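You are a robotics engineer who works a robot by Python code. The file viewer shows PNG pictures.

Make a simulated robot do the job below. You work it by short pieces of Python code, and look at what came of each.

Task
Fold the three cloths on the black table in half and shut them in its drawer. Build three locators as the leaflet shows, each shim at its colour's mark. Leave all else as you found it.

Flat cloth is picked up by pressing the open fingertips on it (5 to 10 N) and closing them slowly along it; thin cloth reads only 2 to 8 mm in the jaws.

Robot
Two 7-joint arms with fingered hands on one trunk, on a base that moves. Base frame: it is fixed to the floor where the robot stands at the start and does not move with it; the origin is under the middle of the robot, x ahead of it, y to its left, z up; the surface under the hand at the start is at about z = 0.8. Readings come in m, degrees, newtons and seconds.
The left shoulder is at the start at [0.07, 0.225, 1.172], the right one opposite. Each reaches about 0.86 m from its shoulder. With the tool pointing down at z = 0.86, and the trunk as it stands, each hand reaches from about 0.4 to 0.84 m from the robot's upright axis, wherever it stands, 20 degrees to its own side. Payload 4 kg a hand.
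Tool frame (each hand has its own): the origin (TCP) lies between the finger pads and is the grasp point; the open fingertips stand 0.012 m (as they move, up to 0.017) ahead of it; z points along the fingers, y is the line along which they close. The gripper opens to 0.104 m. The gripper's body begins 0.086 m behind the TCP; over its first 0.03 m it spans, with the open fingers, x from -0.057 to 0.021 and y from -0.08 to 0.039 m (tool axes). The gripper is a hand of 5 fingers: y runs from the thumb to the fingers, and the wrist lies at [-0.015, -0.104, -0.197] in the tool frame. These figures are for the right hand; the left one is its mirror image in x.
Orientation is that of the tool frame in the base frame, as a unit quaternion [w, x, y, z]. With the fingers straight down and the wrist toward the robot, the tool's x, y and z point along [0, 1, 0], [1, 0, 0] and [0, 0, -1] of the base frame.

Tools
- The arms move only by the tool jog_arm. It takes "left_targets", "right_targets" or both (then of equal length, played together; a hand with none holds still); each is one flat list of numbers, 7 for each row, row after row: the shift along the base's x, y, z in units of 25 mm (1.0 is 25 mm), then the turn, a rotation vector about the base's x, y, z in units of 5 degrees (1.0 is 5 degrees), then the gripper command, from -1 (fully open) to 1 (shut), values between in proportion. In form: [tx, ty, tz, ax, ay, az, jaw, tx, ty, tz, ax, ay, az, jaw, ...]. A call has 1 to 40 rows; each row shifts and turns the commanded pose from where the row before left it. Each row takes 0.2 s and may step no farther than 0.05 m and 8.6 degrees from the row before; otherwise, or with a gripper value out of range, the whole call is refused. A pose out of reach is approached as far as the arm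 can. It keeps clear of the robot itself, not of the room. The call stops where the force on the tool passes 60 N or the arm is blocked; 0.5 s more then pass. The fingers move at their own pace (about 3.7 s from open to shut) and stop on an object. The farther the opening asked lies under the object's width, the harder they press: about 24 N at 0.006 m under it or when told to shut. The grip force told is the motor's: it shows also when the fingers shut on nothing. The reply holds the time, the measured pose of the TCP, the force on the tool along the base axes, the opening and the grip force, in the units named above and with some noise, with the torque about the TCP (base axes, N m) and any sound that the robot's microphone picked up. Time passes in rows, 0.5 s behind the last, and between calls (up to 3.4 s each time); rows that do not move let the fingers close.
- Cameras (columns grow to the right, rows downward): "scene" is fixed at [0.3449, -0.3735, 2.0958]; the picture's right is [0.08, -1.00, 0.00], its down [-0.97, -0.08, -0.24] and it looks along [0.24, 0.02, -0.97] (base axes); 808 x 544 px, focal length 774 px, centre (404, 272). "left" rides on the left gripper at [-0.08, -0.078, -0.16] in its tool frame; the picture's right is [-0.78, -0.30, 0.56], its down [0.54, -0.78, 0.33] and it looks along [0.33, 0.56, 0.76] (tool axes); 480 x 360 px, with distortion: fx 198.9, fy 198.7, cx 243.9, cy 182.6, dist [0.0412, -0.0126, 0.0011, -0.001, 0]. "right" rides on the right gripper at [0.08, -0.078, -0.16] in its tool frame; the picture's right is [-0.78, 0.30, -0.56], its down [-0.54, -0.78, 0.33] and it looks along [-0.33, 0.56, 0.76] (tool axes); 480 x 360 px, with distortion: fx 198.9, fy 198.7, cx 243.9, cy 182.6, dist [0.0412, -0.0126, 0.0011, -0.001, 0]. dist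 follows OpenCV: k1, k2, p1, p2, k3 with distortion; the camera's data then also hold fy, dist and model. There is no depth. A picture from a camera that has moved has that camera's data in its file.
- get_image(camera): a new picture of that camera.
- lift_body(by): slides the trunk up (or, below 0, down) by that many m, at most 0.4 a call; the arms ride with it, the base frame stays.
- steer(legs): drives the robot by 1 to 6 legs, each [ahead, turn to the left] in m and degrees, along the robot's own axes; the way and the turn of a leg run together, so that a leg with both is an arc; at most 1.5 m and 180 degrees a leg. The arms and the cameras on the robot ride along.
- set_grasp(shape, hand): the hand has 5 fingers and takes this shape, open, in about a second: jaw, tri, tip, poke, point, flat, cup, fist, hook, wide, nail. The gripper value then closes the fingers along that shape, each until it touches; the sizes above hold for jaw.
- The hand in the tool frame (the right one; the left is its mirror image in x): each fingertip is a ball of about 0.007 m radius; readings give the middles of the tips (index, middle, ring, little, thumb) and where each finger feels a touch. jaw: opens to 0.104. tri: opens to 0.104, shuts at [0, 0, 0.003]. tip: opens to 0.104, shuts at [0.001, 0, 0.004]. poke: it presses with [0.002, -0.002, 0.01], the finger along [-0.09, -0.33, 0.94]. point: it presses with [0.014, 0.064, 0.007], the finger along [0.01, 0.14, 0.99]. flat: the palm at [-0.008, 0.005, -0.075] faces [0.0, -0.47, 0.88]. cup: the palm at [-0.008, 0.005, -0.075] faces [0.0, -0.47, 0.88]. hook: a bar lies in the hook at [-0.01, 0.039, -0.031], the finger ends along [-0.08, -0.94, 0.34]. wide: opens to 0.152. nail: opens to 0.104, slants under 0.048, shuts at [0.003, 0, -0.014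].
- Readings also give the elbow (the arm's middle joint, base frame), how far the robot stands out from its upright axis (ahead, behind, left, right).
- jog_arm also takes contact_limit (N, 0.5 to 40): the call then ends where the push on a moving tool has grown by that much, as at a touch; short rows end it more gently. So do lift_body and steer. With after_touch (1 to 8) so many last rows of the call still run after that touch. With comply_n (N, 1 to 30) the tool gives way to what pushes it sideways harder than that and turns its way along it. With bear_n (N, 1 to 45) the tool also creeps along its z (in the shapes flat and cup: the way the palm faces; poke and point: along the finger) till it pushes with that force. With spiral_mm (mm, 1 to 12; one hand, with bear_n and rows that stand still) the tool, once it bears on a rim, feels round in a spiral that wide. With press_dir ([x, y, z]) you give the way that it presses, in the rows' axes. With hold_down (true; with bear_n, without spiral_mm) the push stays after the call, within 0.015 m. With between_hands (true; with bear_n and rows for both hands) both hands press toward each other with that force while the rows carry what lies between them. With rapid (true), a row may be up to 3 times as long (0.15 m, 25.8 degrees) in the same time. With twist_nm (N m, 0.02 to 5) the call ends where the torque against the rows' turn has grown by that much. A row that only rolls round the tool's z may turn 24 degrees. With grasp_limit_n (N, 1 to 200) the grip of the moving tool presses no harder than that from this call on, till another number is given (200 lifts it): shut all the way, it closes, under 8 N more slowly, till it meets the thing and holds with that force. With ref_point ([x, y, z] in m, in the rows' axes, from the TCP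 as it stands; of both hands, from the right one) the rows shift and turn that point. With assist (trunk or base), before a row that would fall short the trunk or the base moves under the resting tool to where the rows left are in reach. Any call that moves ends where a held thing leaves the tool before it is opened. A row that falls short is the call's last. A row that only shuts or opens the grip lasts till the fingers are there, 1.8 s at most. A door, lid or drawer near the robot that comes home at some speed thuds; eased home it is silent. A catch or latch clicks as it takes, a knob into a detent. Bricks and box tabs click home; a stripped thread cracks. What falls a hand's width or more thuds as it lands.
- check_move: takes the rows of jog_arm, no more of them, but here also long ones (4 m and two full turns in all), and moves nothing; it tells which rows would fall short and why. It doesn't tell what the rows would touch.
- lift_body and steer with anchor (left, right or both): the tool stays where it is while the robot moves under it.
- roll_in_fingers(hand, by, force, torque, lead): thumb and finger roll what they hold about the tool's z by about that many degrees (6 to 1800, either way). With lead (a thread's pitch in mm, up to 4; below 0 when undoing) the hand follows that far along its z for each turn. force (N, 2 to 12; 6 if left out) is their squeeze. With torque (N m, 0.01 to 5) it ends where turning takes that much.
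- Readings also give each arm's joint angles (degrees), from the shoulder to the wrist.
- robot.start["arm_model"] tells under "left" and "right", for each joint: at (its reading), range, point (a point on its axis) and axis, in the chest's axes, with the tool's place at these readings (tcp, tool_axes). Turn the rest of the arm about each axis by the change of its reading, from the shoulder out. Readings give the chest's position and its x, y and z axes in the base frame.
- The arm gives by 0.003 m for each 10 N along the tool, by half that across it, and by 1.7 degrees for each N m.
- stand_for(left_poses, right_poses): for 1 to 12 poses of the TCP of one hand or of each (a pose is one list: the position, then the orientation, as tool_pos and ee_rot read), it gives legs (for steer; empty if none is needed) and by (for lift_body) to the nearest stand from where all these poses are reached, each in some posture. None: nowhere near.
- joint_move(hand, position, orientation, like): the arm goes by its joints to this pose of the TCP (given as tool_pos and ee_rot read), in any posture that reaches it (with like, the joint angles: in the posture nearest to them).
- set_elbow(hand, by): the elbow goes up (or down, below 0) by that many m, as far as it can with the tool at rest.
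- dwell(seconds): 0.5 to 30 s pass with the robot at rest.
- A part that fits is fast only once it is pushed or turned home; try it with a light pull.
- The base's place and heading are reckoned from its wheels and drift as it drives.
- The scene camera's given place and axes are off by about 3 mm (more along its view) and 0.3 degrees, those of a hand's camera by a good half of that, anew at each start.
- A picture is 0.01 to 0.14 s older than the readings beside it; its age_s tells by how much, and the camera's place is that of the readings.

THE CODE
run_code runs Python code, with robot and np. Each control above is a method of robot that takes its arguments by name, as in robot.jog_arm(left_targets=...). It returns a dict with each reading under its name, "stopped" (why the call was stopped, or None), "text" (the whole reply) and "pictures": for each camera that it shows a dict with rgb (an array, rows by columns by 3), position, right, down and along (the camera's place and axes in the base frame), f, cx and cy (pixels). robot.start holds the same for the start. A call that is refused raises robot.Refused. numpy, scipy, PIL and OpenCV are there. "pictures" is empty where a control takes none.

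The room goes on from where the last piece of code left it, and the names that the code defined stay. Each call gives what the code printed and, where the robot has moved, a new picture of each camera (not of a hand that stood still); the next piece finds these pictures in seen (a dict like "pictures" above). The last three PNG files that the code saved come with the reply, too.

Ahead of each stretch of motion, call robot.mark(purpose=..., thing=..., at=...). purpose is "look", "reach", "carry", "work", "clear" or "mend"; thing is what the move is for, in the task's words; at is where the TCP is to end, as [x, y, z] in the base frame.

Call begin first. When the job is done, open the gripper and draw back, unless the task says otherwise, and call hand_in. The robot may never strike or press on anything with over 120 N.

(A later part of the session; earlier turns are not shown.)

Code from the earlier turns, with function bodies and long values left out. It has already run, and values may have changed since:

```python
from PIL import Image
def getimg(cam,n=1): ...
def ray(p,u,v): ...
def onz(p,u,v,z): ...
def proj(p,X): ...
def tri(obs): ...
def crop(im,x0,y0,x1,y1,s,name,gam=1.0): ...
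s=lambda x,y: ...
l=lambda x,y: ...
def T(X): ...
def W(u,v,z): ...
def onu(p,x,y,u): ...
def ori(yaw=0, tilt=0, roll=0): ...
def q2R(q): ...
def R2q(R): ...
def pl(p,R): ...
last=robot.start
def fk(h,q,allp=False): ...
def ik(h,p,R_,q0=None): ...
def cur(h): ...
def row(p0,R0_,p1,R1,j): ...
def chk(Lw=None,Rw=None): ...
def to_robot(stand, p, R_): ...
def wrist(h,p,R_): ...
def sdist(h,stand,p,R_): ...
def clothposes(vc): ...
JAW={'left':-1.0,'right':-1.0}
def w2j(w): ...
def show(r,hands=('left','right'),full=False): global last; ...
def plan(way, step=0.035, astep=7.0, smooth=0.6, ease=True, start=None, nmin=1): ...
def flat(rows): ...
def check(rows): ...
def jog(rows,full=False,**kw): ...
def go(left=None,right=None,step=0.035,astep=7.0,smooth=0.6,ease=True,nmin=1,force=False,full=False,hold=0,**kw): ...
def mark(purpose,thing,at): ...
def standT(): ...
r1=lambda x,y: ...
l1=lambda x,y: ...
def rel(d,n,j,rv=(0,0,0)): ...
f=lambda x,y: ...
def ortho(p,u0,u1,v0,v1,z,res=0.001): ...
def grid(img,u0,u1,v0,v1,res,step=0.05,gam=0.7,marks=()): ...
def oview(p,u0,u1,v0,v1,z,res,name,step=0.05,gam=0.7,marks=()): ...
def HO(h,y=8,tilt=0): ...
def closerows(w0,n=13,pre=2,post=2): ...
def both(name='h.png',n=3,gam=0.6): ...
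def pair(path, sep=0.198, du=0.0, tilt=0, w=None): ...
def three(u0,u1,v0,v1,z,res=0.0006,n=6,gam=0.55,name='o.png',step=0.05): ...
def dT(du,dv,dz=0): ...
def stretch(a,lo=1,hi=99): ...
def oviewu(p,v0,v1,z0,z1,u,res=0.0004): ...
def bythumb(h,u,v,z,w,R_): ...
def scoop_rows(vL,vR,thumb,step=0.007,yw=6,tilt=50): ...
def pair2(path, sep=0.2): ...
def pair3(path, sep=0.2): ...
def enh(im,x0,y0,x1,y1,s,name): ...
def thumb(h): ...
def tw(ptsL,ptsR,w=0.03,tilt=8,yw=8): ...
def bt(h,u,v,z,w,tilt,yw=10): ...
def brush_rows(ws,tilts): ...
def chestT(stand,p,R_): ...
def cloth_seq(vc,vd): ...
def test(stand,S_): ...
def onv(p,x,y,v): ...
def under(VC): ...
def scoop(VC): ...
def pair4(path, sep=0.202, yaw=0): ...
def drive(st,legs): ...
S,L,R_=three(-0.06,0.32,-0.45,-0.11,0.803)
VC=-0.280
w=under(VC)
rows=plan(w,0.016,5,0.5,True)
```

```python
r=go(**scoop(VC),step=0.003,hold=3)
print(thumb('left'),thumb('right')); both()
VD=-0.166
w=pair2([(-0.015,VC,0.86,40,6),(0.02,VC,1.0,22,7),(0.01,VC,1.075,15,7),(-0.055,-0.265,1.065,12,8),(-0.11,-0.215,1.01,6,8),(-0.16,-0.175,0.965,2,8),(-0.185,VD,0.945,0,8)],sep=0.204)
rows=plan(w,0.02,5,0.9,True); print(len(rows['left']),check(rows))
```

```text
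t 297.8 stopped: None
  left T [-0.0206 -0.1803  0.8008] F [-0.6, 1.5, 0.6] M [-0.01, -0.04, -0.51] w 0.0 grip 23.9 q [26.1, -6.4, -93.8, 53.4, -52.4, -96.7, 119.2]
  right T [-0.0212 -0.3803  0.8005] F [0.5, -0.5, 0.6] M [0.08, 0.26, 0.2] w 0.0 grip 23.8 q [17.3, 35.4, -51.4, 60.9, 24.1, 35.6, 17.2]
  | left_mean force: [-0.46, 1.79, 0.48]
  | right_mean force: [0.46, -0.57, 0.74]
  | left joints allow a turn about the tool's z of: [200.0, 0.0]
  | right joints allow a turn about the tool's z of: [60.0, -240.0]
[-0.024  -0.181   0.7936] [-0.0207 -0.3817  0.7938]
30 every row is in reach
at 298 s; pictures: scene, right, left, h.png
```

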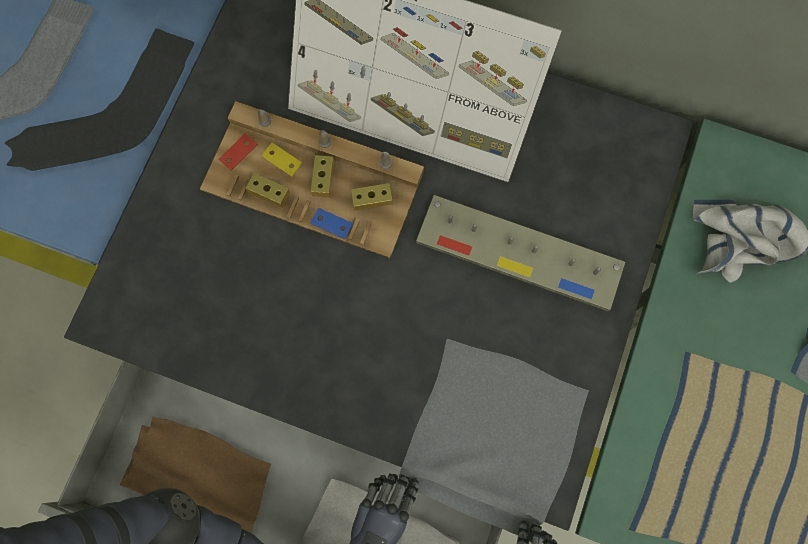

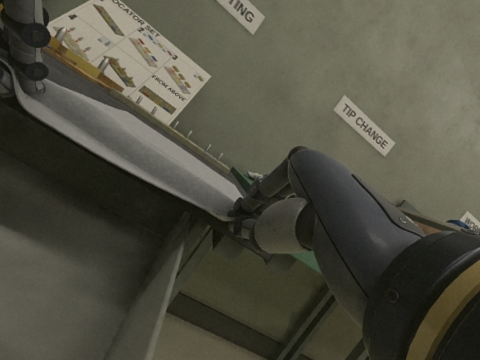

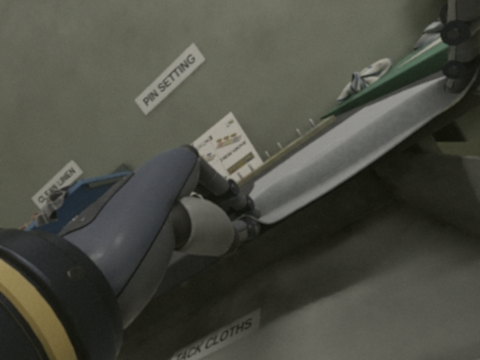

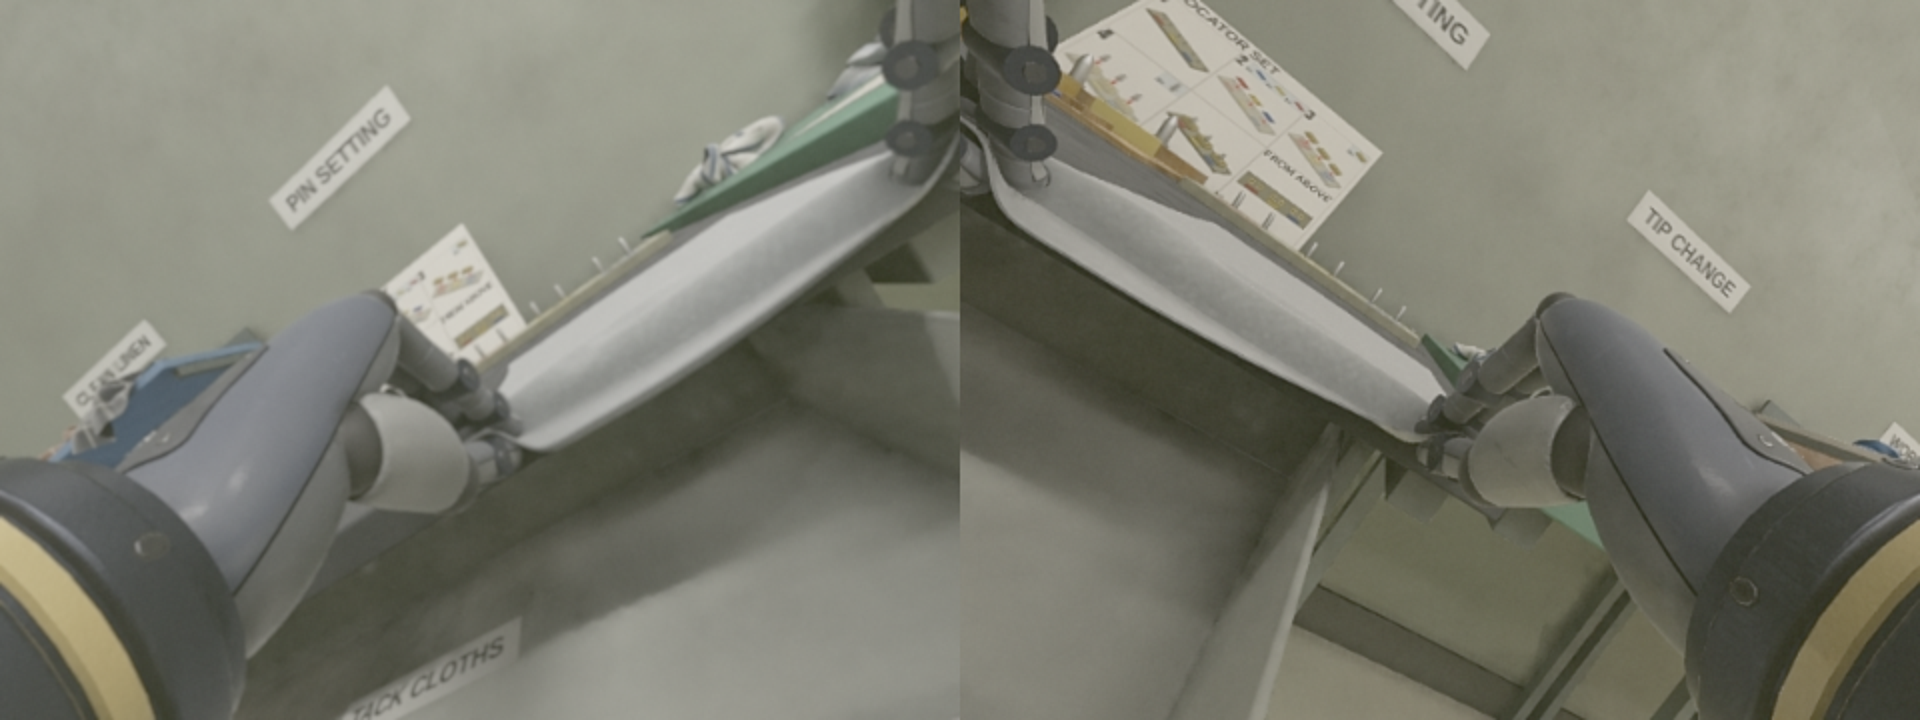

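```python
mark('carry','grey cloth',W(-0.185,VD,0.945))
w=pair2([(-0.015,VC,0.86,40,6),(0.02,VC,1.0,22,7),(0.01,-0.272,1.075,15,7),(-0.05,-0.235,1.07,12,8),(-0.10,-0.18,1.025,6,8),(-0.155,-0.168,0.97,2,8),(-0.185,VD,0.945,0,8)],sep=0.203)
r=go(**w,step=0.02,astep=5,smooth=0.9)
L=getimg('left',4); R_=getimg('right',4)
Image.fromarray(np.hstack([oview(p,-0.32,0.02,-0.38,0.04,0.69,0.0006,None,gam=0.7) for p in (L,R_)])).save('d.png'); both()
```

```text
t 305.3 stopped: None
  left T [-0.1842 -0.0642  0.946 ] F [-0.8, -1.5, 0.8] M [0.11, -0.1, 0.16] w 0.0 grip 23.9 q [76.3, -0.5, -118.7, 129.6, 45.0, -112.0, 153.6]
  right T [-0.1855 -0.2674  0.9445] F [2.0, 1.3, -0.2] M [0.24, 0.06, 0.13] w 0.0 grip 24.4 q [42.1, 68.4, -76.5, 135.6, 29.7, -51.1, 45.0]
  | left joints allow a turn about the tool's z of: [0.0, -20.0]
  | right joints allow a turn about the tool's z of: [70.0, -230.0]
at 306 s; pictures: scene, right, left, d.png, h.png
```

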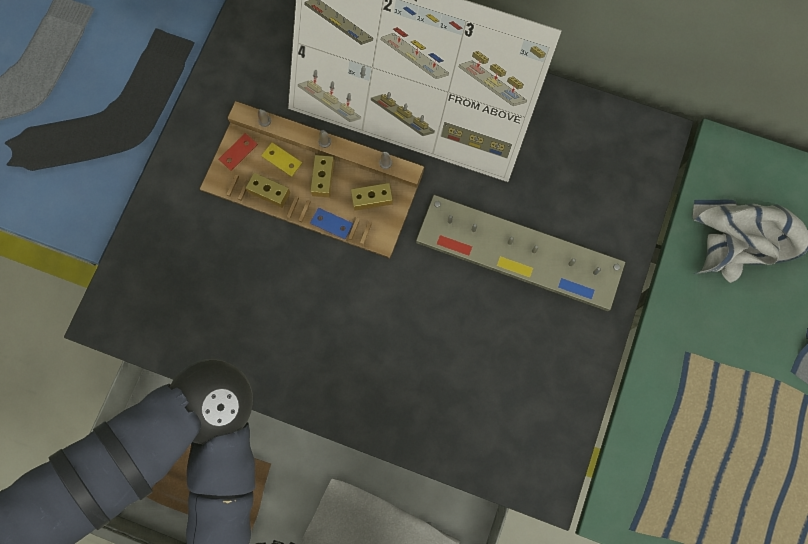

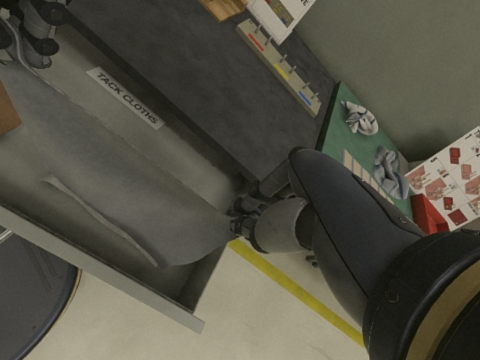

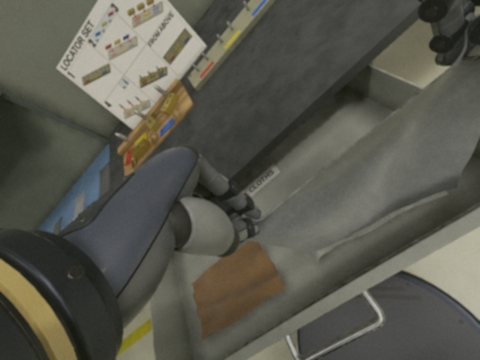

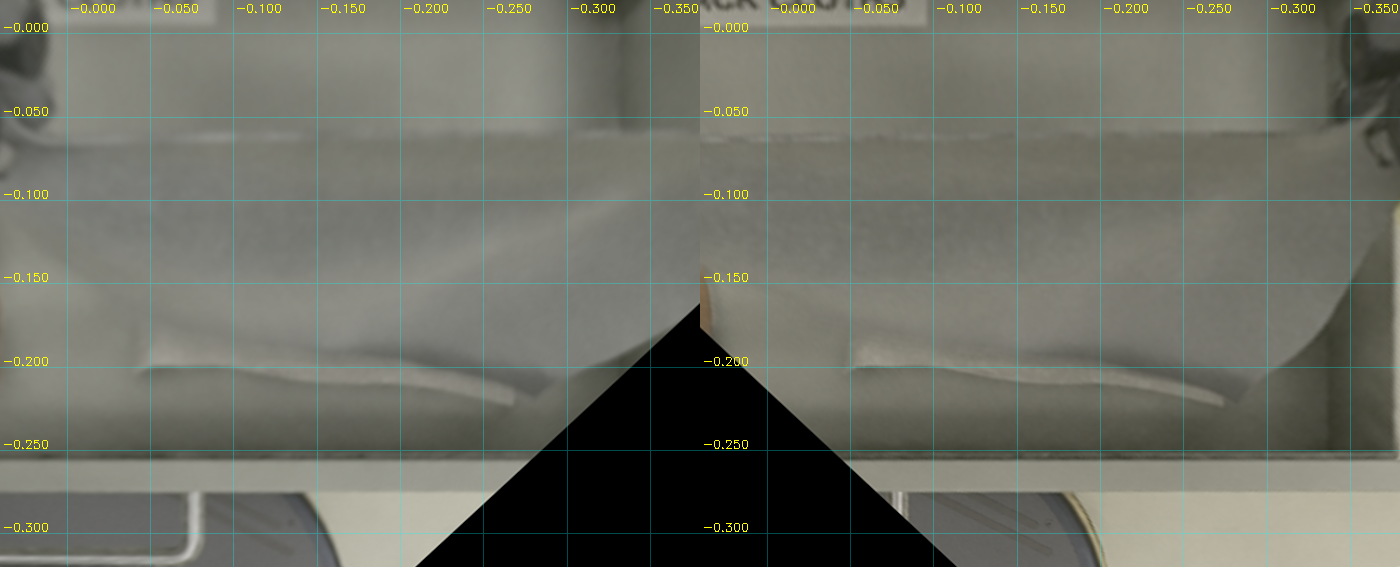

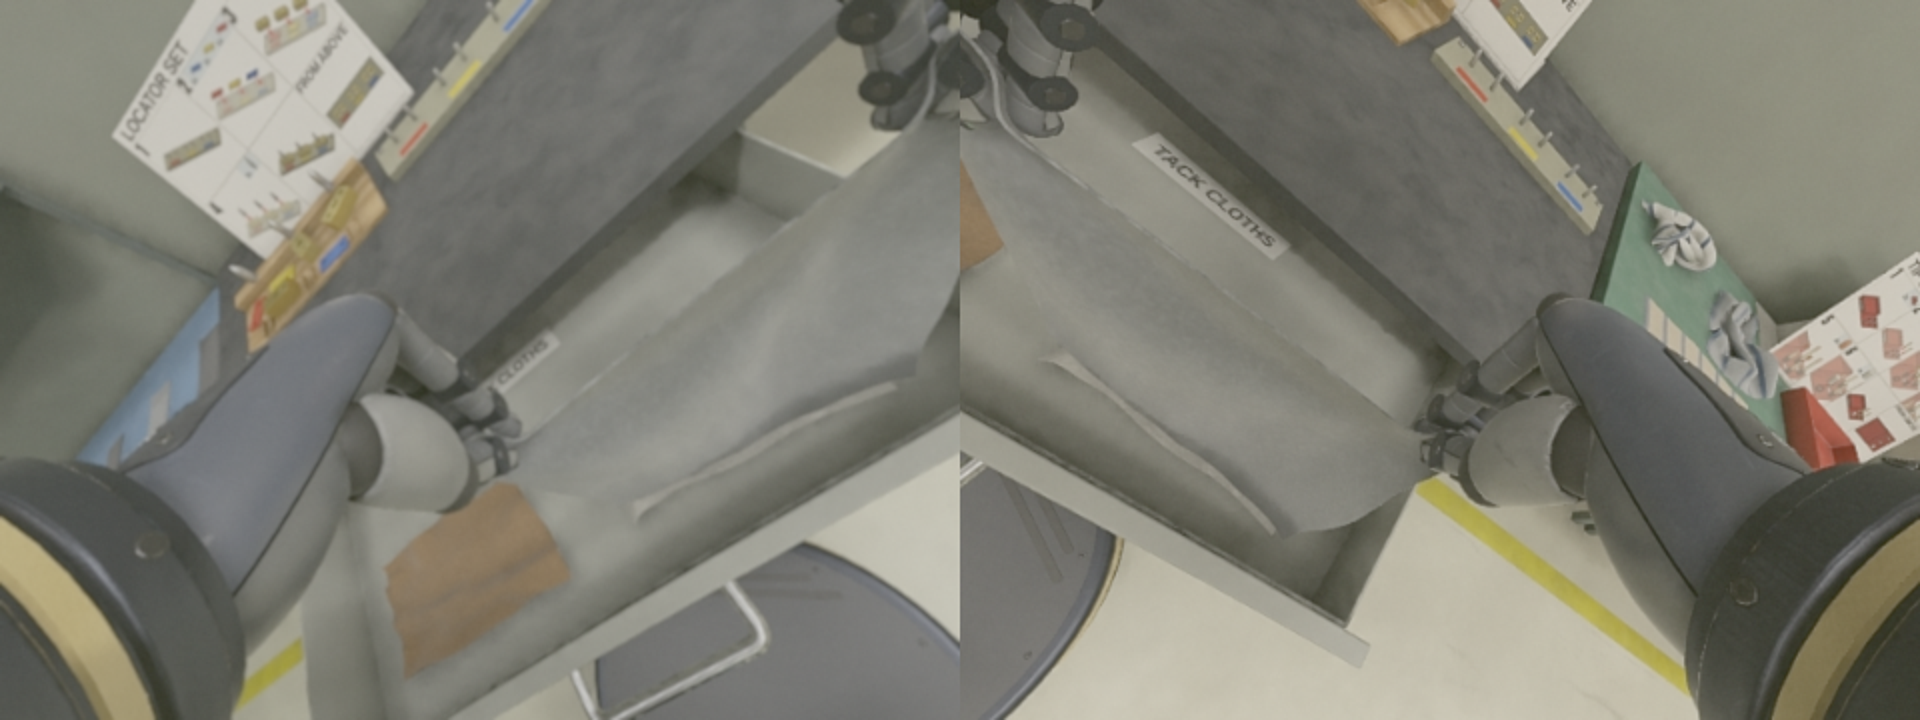

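```python
print(T(last['left_elbow']),T(last['right_elbow']))
mark('work','grey cloth',W(-0.15,VD,0.69))
w=pair4([(-0.165,-0.165,VD,0.925,2,8),(-0.135,-0.145,VD,0.895,6,8),(-0.085,-0.11,VD-0.002,0.842,13,8),(-0.042,-0.071,VD-0.004,0.79,20,8)],sep=0.203)
rows=plan(w,0.014,4,0.5,True); print(len(rows['left']),check(rows))
r=jog(rows); print(T(last['left_elbow']),T(last['right_elbow']))
L=getimg('left',4); R_=getimg('right',4); S=getimg('scene',4)
Image.fromarray(np.hstack([oview(p,-0.32,0.02,-0.38,0.04,0.667,0.0007,None,gam=0.7) for p in (L,R_,S)])).save('d.png'); both()
```

```text
[-0.0034  0.0684  1.217 ] [-0.5267 -0.485   1.203 ]
17 every row is in reach
t 309.9 stopped: None
  left T [-0.0417 -0.0694  0.7904] F [-2.1, 0.1, 1.1] M [0.05, -0.12, 0.04] w 0.0 grip 23.8 q [53.6, 16.7, -124.4, 100.1, -6.8, -94.7, 129.9]
  right T [-0.0707 -0.2704  0.7899] F [0.7, 2.2, 1.2] M [-0.17, 0.43, -0.08] w 0.0 grip 23.4 q [17.5, 42.5, -63.6, 97.4, -18.9, -26.1, 67.3]
  | left joints allow a turn about the tool's z of: [110.0, -70.0]
  | right joints allow a turn about the tool's z of: [120.0, -300.0]
[-0.0188  0.1866  1.105 ] [-0.4975 -0.4     1.064 ]
at 310 s; pictures: scene, right, left, d.png, h.png
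```

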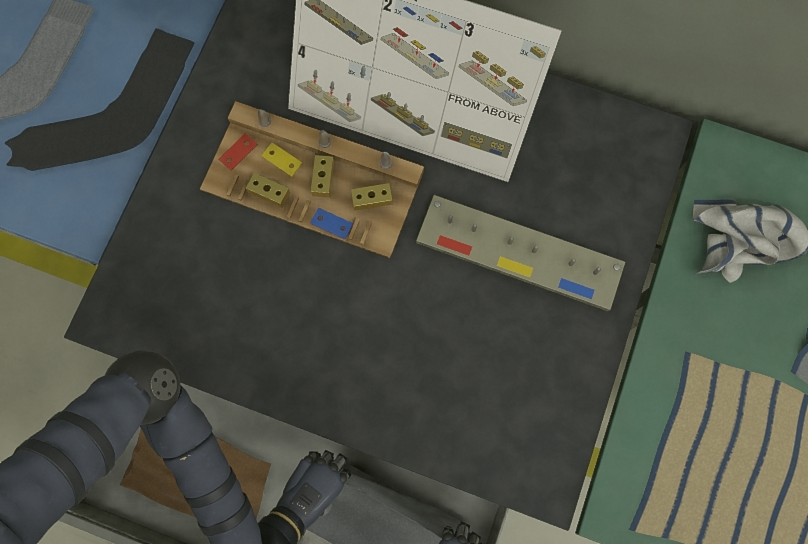

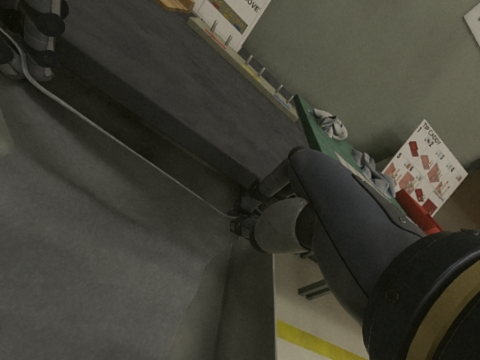

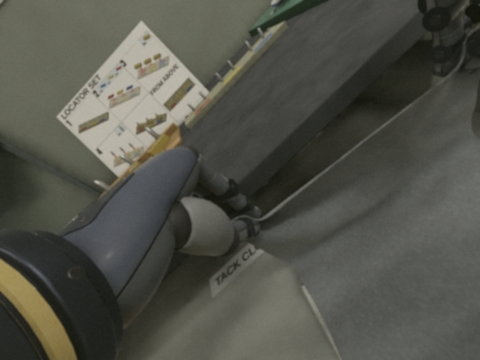

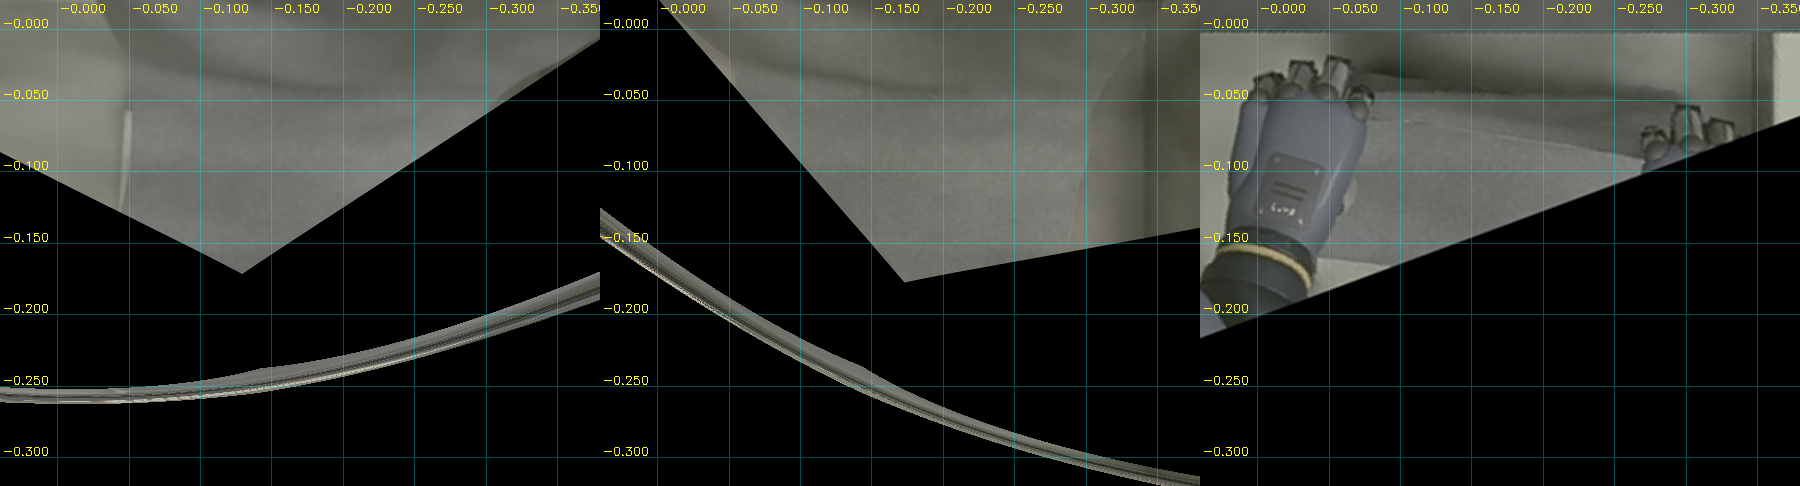

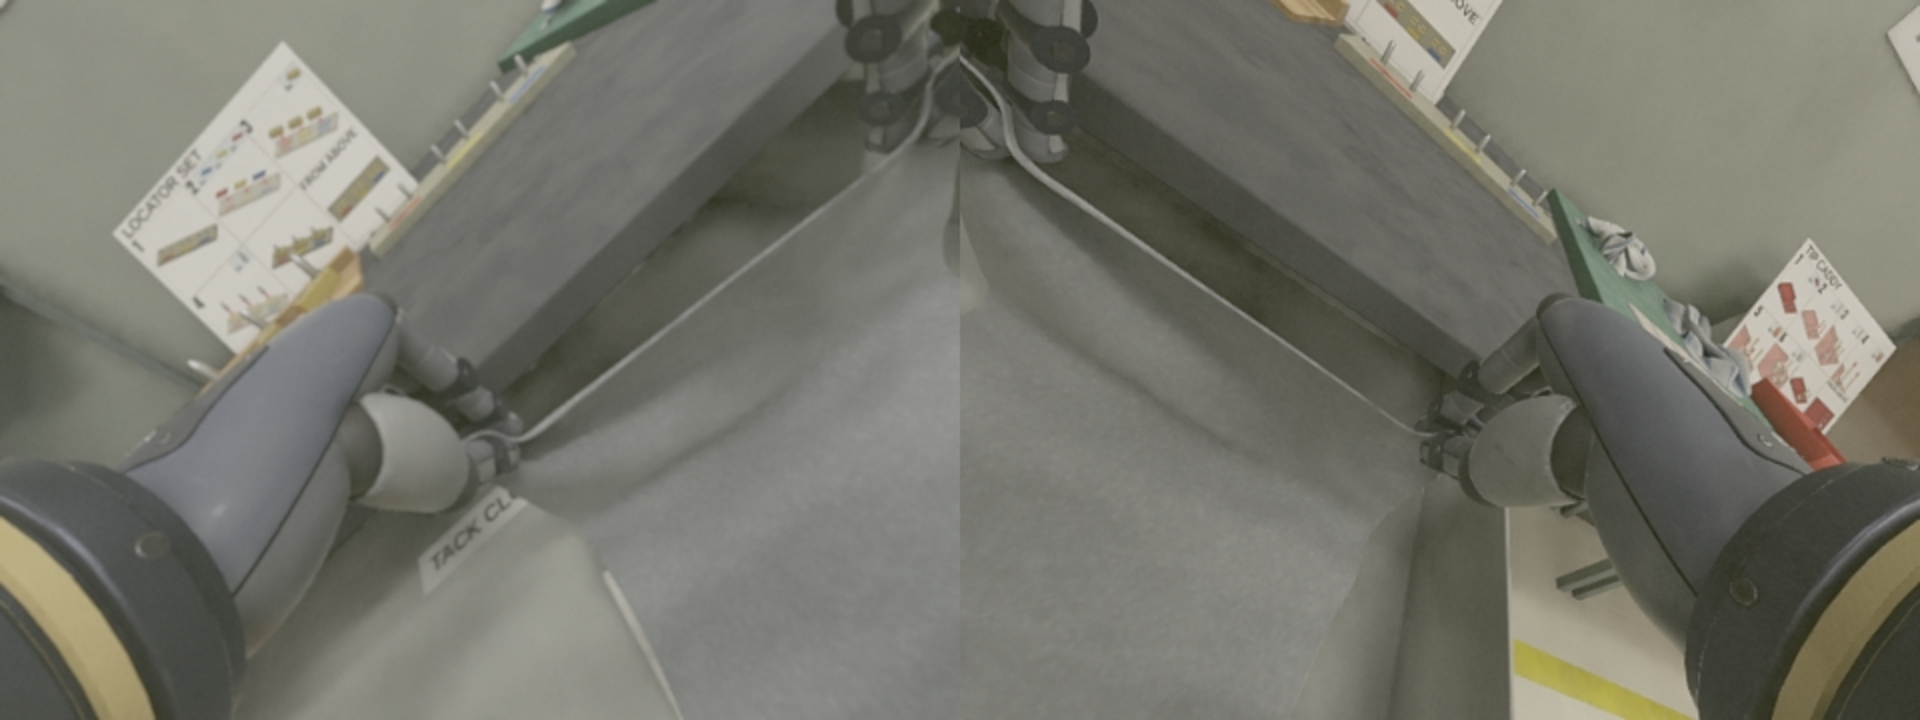

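```python
w=pair4([(-0.06,-0.088,VD-0.004,0.776,12,8),(-0.092,-0.118,VD-0.002,0.75,3,8)],sep=0.202)
r=go(**w,step=0.011,astep=4,hold=1)
L=getimg('left',4); R_=getimg('right',4); S=getimg('scene',4)
Image.fromarray(np.hstack([oview(p,-0.32,0.02,-0.38,0.04,0.667,0.0007,None,gam=0.7) for p in (L,R_,S)])).save('d.png'); both()
```

```text
t 312.2 stopped: None
  left T [-0.0917 -0.0681  0.75  ] F [-1.6, 0.0, 0.6] M [-0.03, -0.32, 0.1] w 0.0 grip 24.0 q [50.5, 16.3, -119.6, 98.4, 5.2, -85.3, 126.2]
  right T [-0.1174 -0.2684  0.7502] F [2.0, 1.1, 0.7] M [-0.06, 0.26, 0.01] w 0.0 grip 24.3 q [28.3, 44.8, -78.6, 97.5, 3.0, -35.2, 58.3]
  | left joints allow a turn about the tool's z of: [360.0, -90.0]
  | right joints allow a turn about the tool's z of: [160.0, -310.0]
at 312 s; pictures: scene, right, left, d.png, h.png
```

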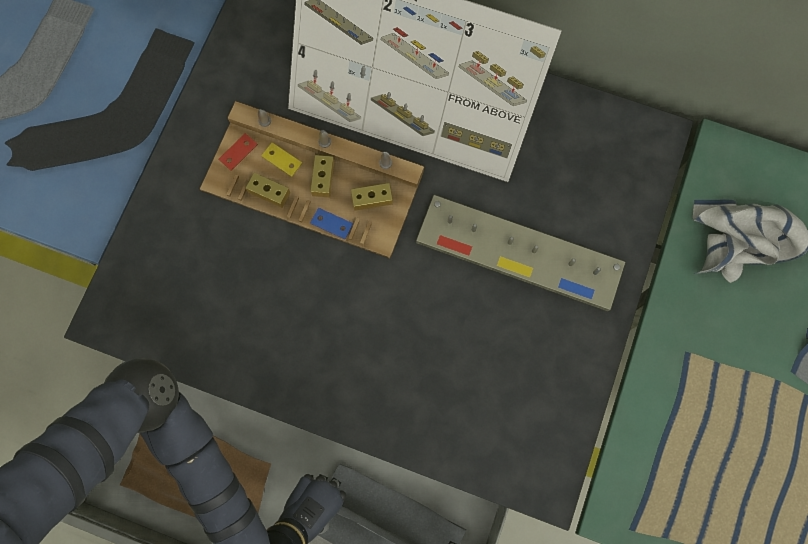

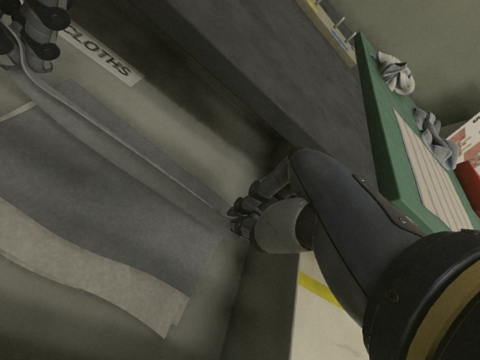

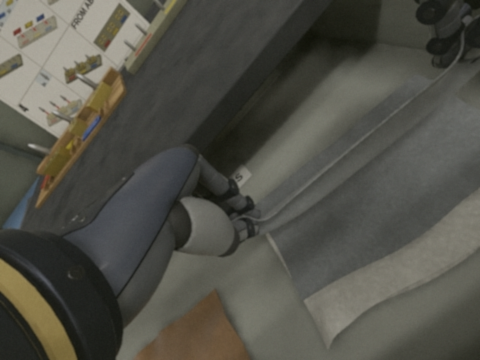

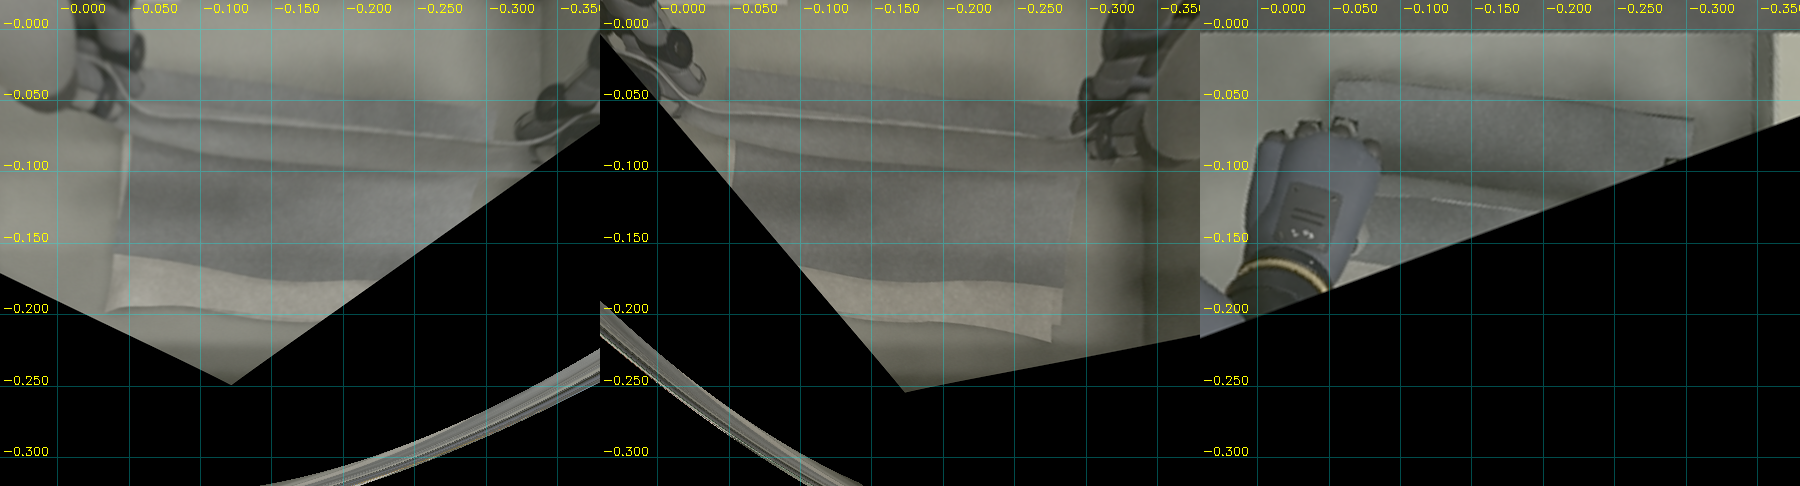

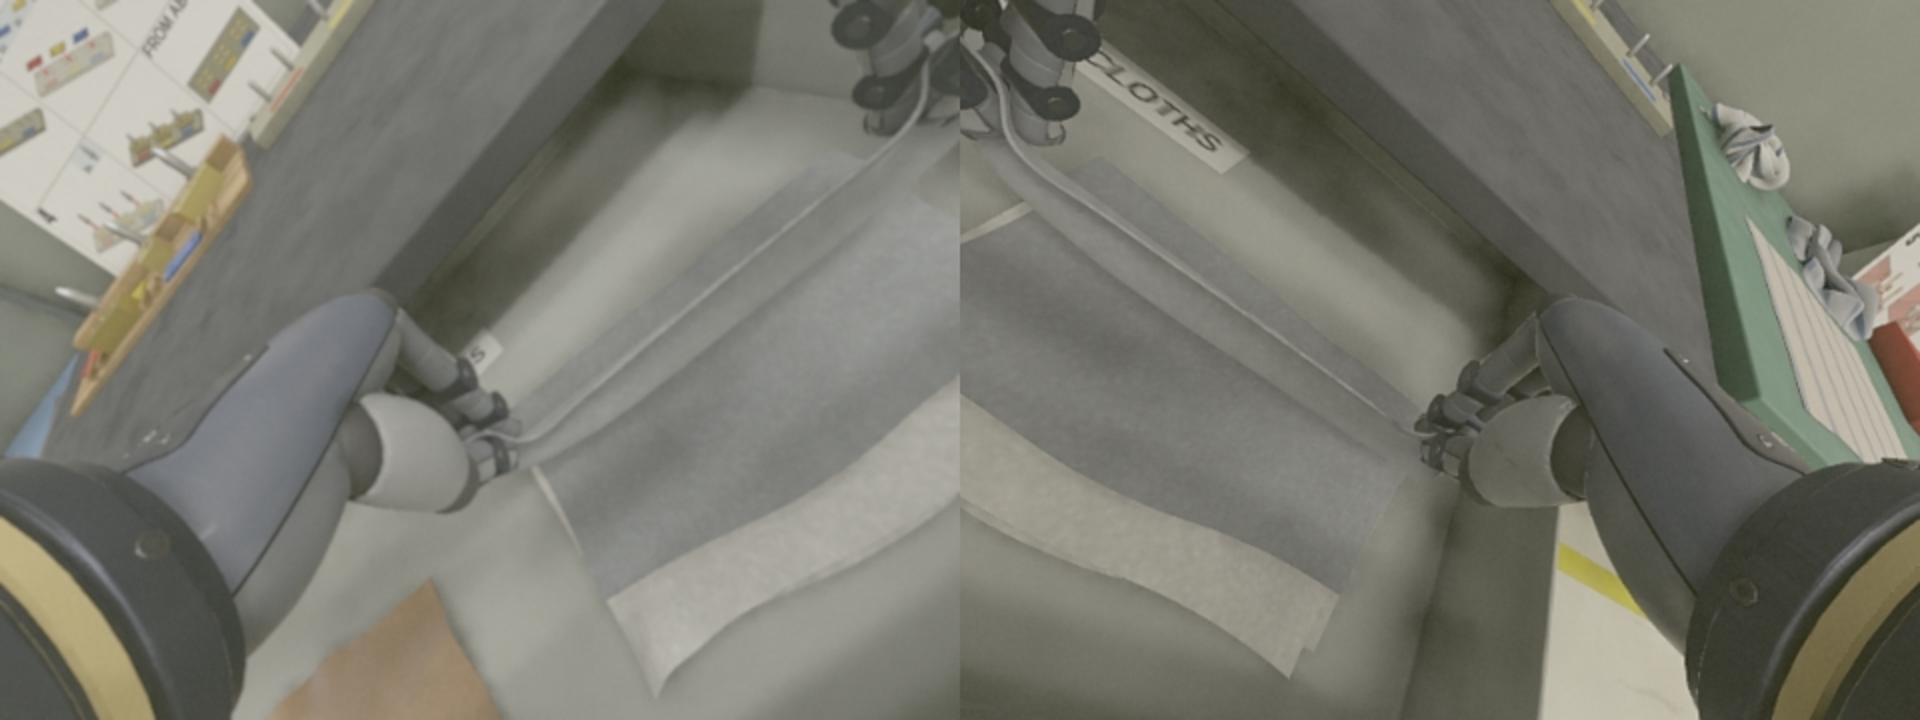

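```python
w=pair4([(-0.114,-0.139,-0.165,0.72,4,8),(-0.131,-0.155,-0.162,0.692,6,8)],sep=0.197)
r=go(**w,step=0.010,astep=4,hold=1)
L=getimg('left',4); R_=getimg('right',4); S=getimg('scene',4)
Image.fromarray(np.hstack([oview(p,-0.32,0.02,-0.38,0.04,0.67,0.0007,None,gam=0.7) for p in (L,R_,S)])).save('d.png'); both()
```

```text
t 314.5 stopped: None
  left T [-0.1312 -0.0635  0.6913] F [-0.5, -0.3, -1.0] M [0.01, -0.2, 0.06] w 0.0 grip 23.7 q [37.6, 12.3, -117.5, 86.5, -6.2, -84.8, 127.4]
  right T [-0.156  -0.2598  0.6923] F [1.3, -1.1, -0.2] M [0.27, 0.33, 0.33] w 0.0 grip 24.3 q [15.6, 42.1, -71.9, 89.9, -14.2, -26.4, 65.4]
  | left joints allow a turn about the tool's z of: [260.0, -90.0]
  | right joints allow a turn about the tool's z of: [140.0, -300.0]
at 315 s; pictures: scene, right, left, d.png, h.png
```

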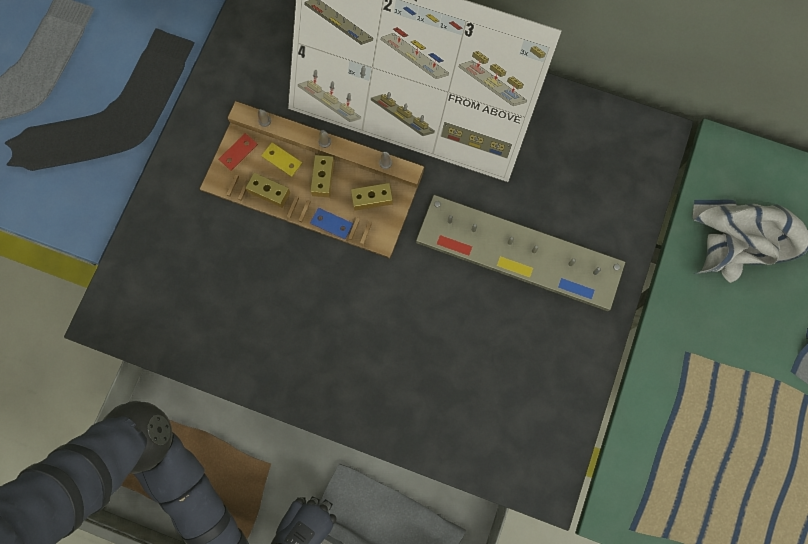

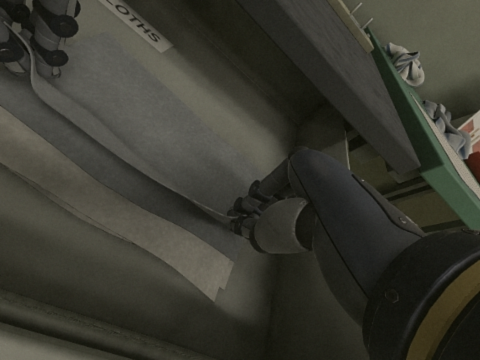

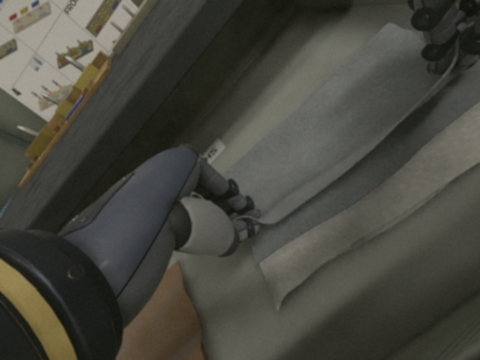

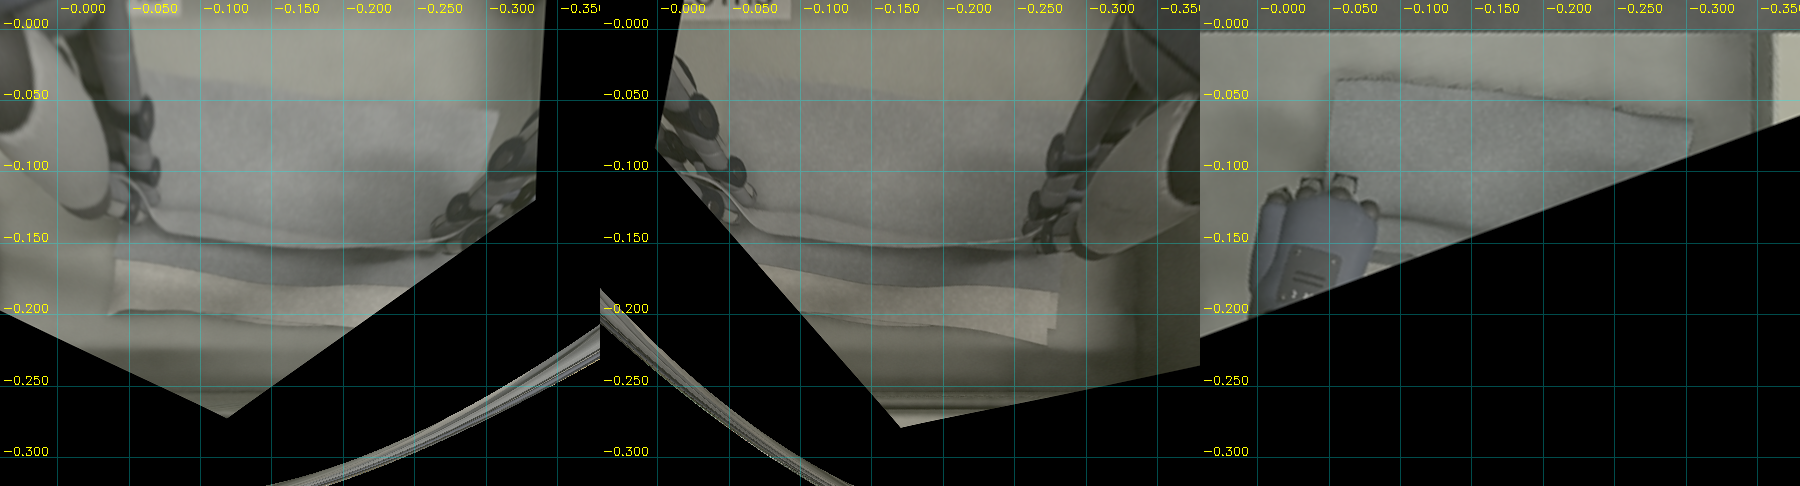

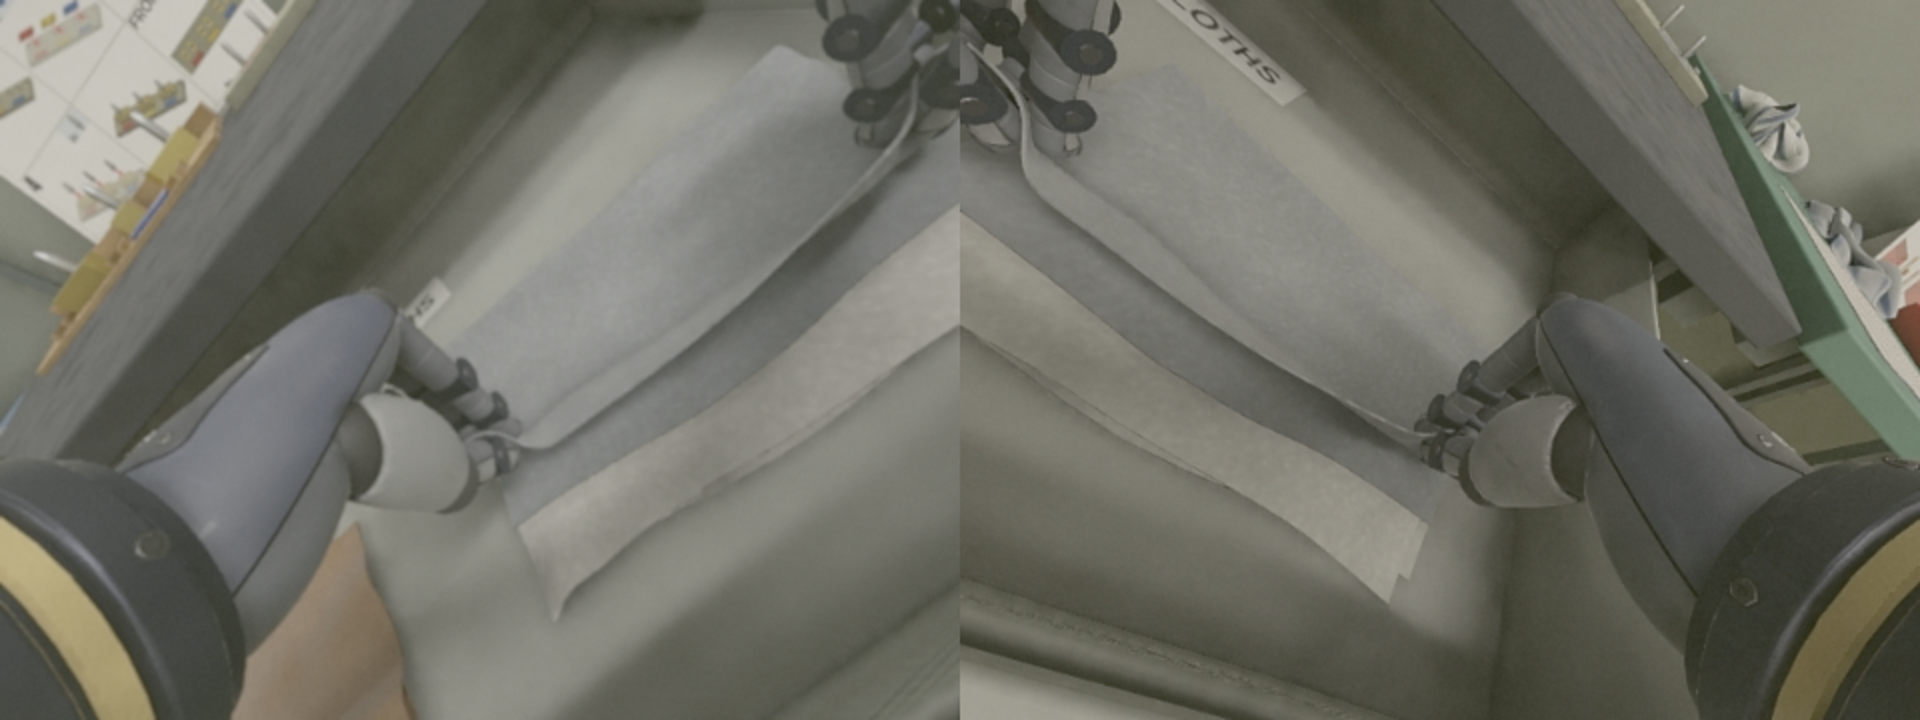

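```python
mark('clear','grey cloth',W(-0.14,-0.17,0.79))
rows={h:[[0]*6+[w2j(0.055)]]+rel(dT(0,0,0.006),1,w2j(0.06))+rel(dT(0.0,0,0.03),3,w2j(0.06))+rel(dT(-0.005,0,0.055),3,w2j(0.05))+rel(dT(-0.005,0,0.01),1,w2j(0.045)) for h in ('left','right')}
print(check(rows))
r=jog(rows)
L=getimg('left',4); R_=getimg('right',4); S=getimg('scene',4)
Image.fromarray(np.hstack([oview(p,-0.32,0.02,-0.38,0.04,0.67,0.0007,None,gam=0.7) for p in (L,R_,S)])).save('d.png'); both()
```

```text
every row is in reach
t 317.8 stopped: None
  left T [-0.1407 -0.0642  0.7922] F [-0.3, 0.4, -0.3] M [0.04, -0.25, -0.01] w 0.0439 grip 0.1 q [43.8, 16.2, -114.3, 108.0, -2.2, -99.8, 122.1]
  right T [-0.165  -0.2598  0.7933] F [0.0, 1.6, 0.2] M [-0.24, 0.06, -0.07] w 0.0453 grip 0.0 q [21.4, 53.7, -74.5, 112.3, -3.6, -38.8, 61.4]
  | left joints allow a turn about the tool's z of: [110.0, -50.0]
  | right joints allow a turn about the tool's z of: [140.0, -60.0]
at 318 s; pictures: scene, right, left, d.png, h.png
```

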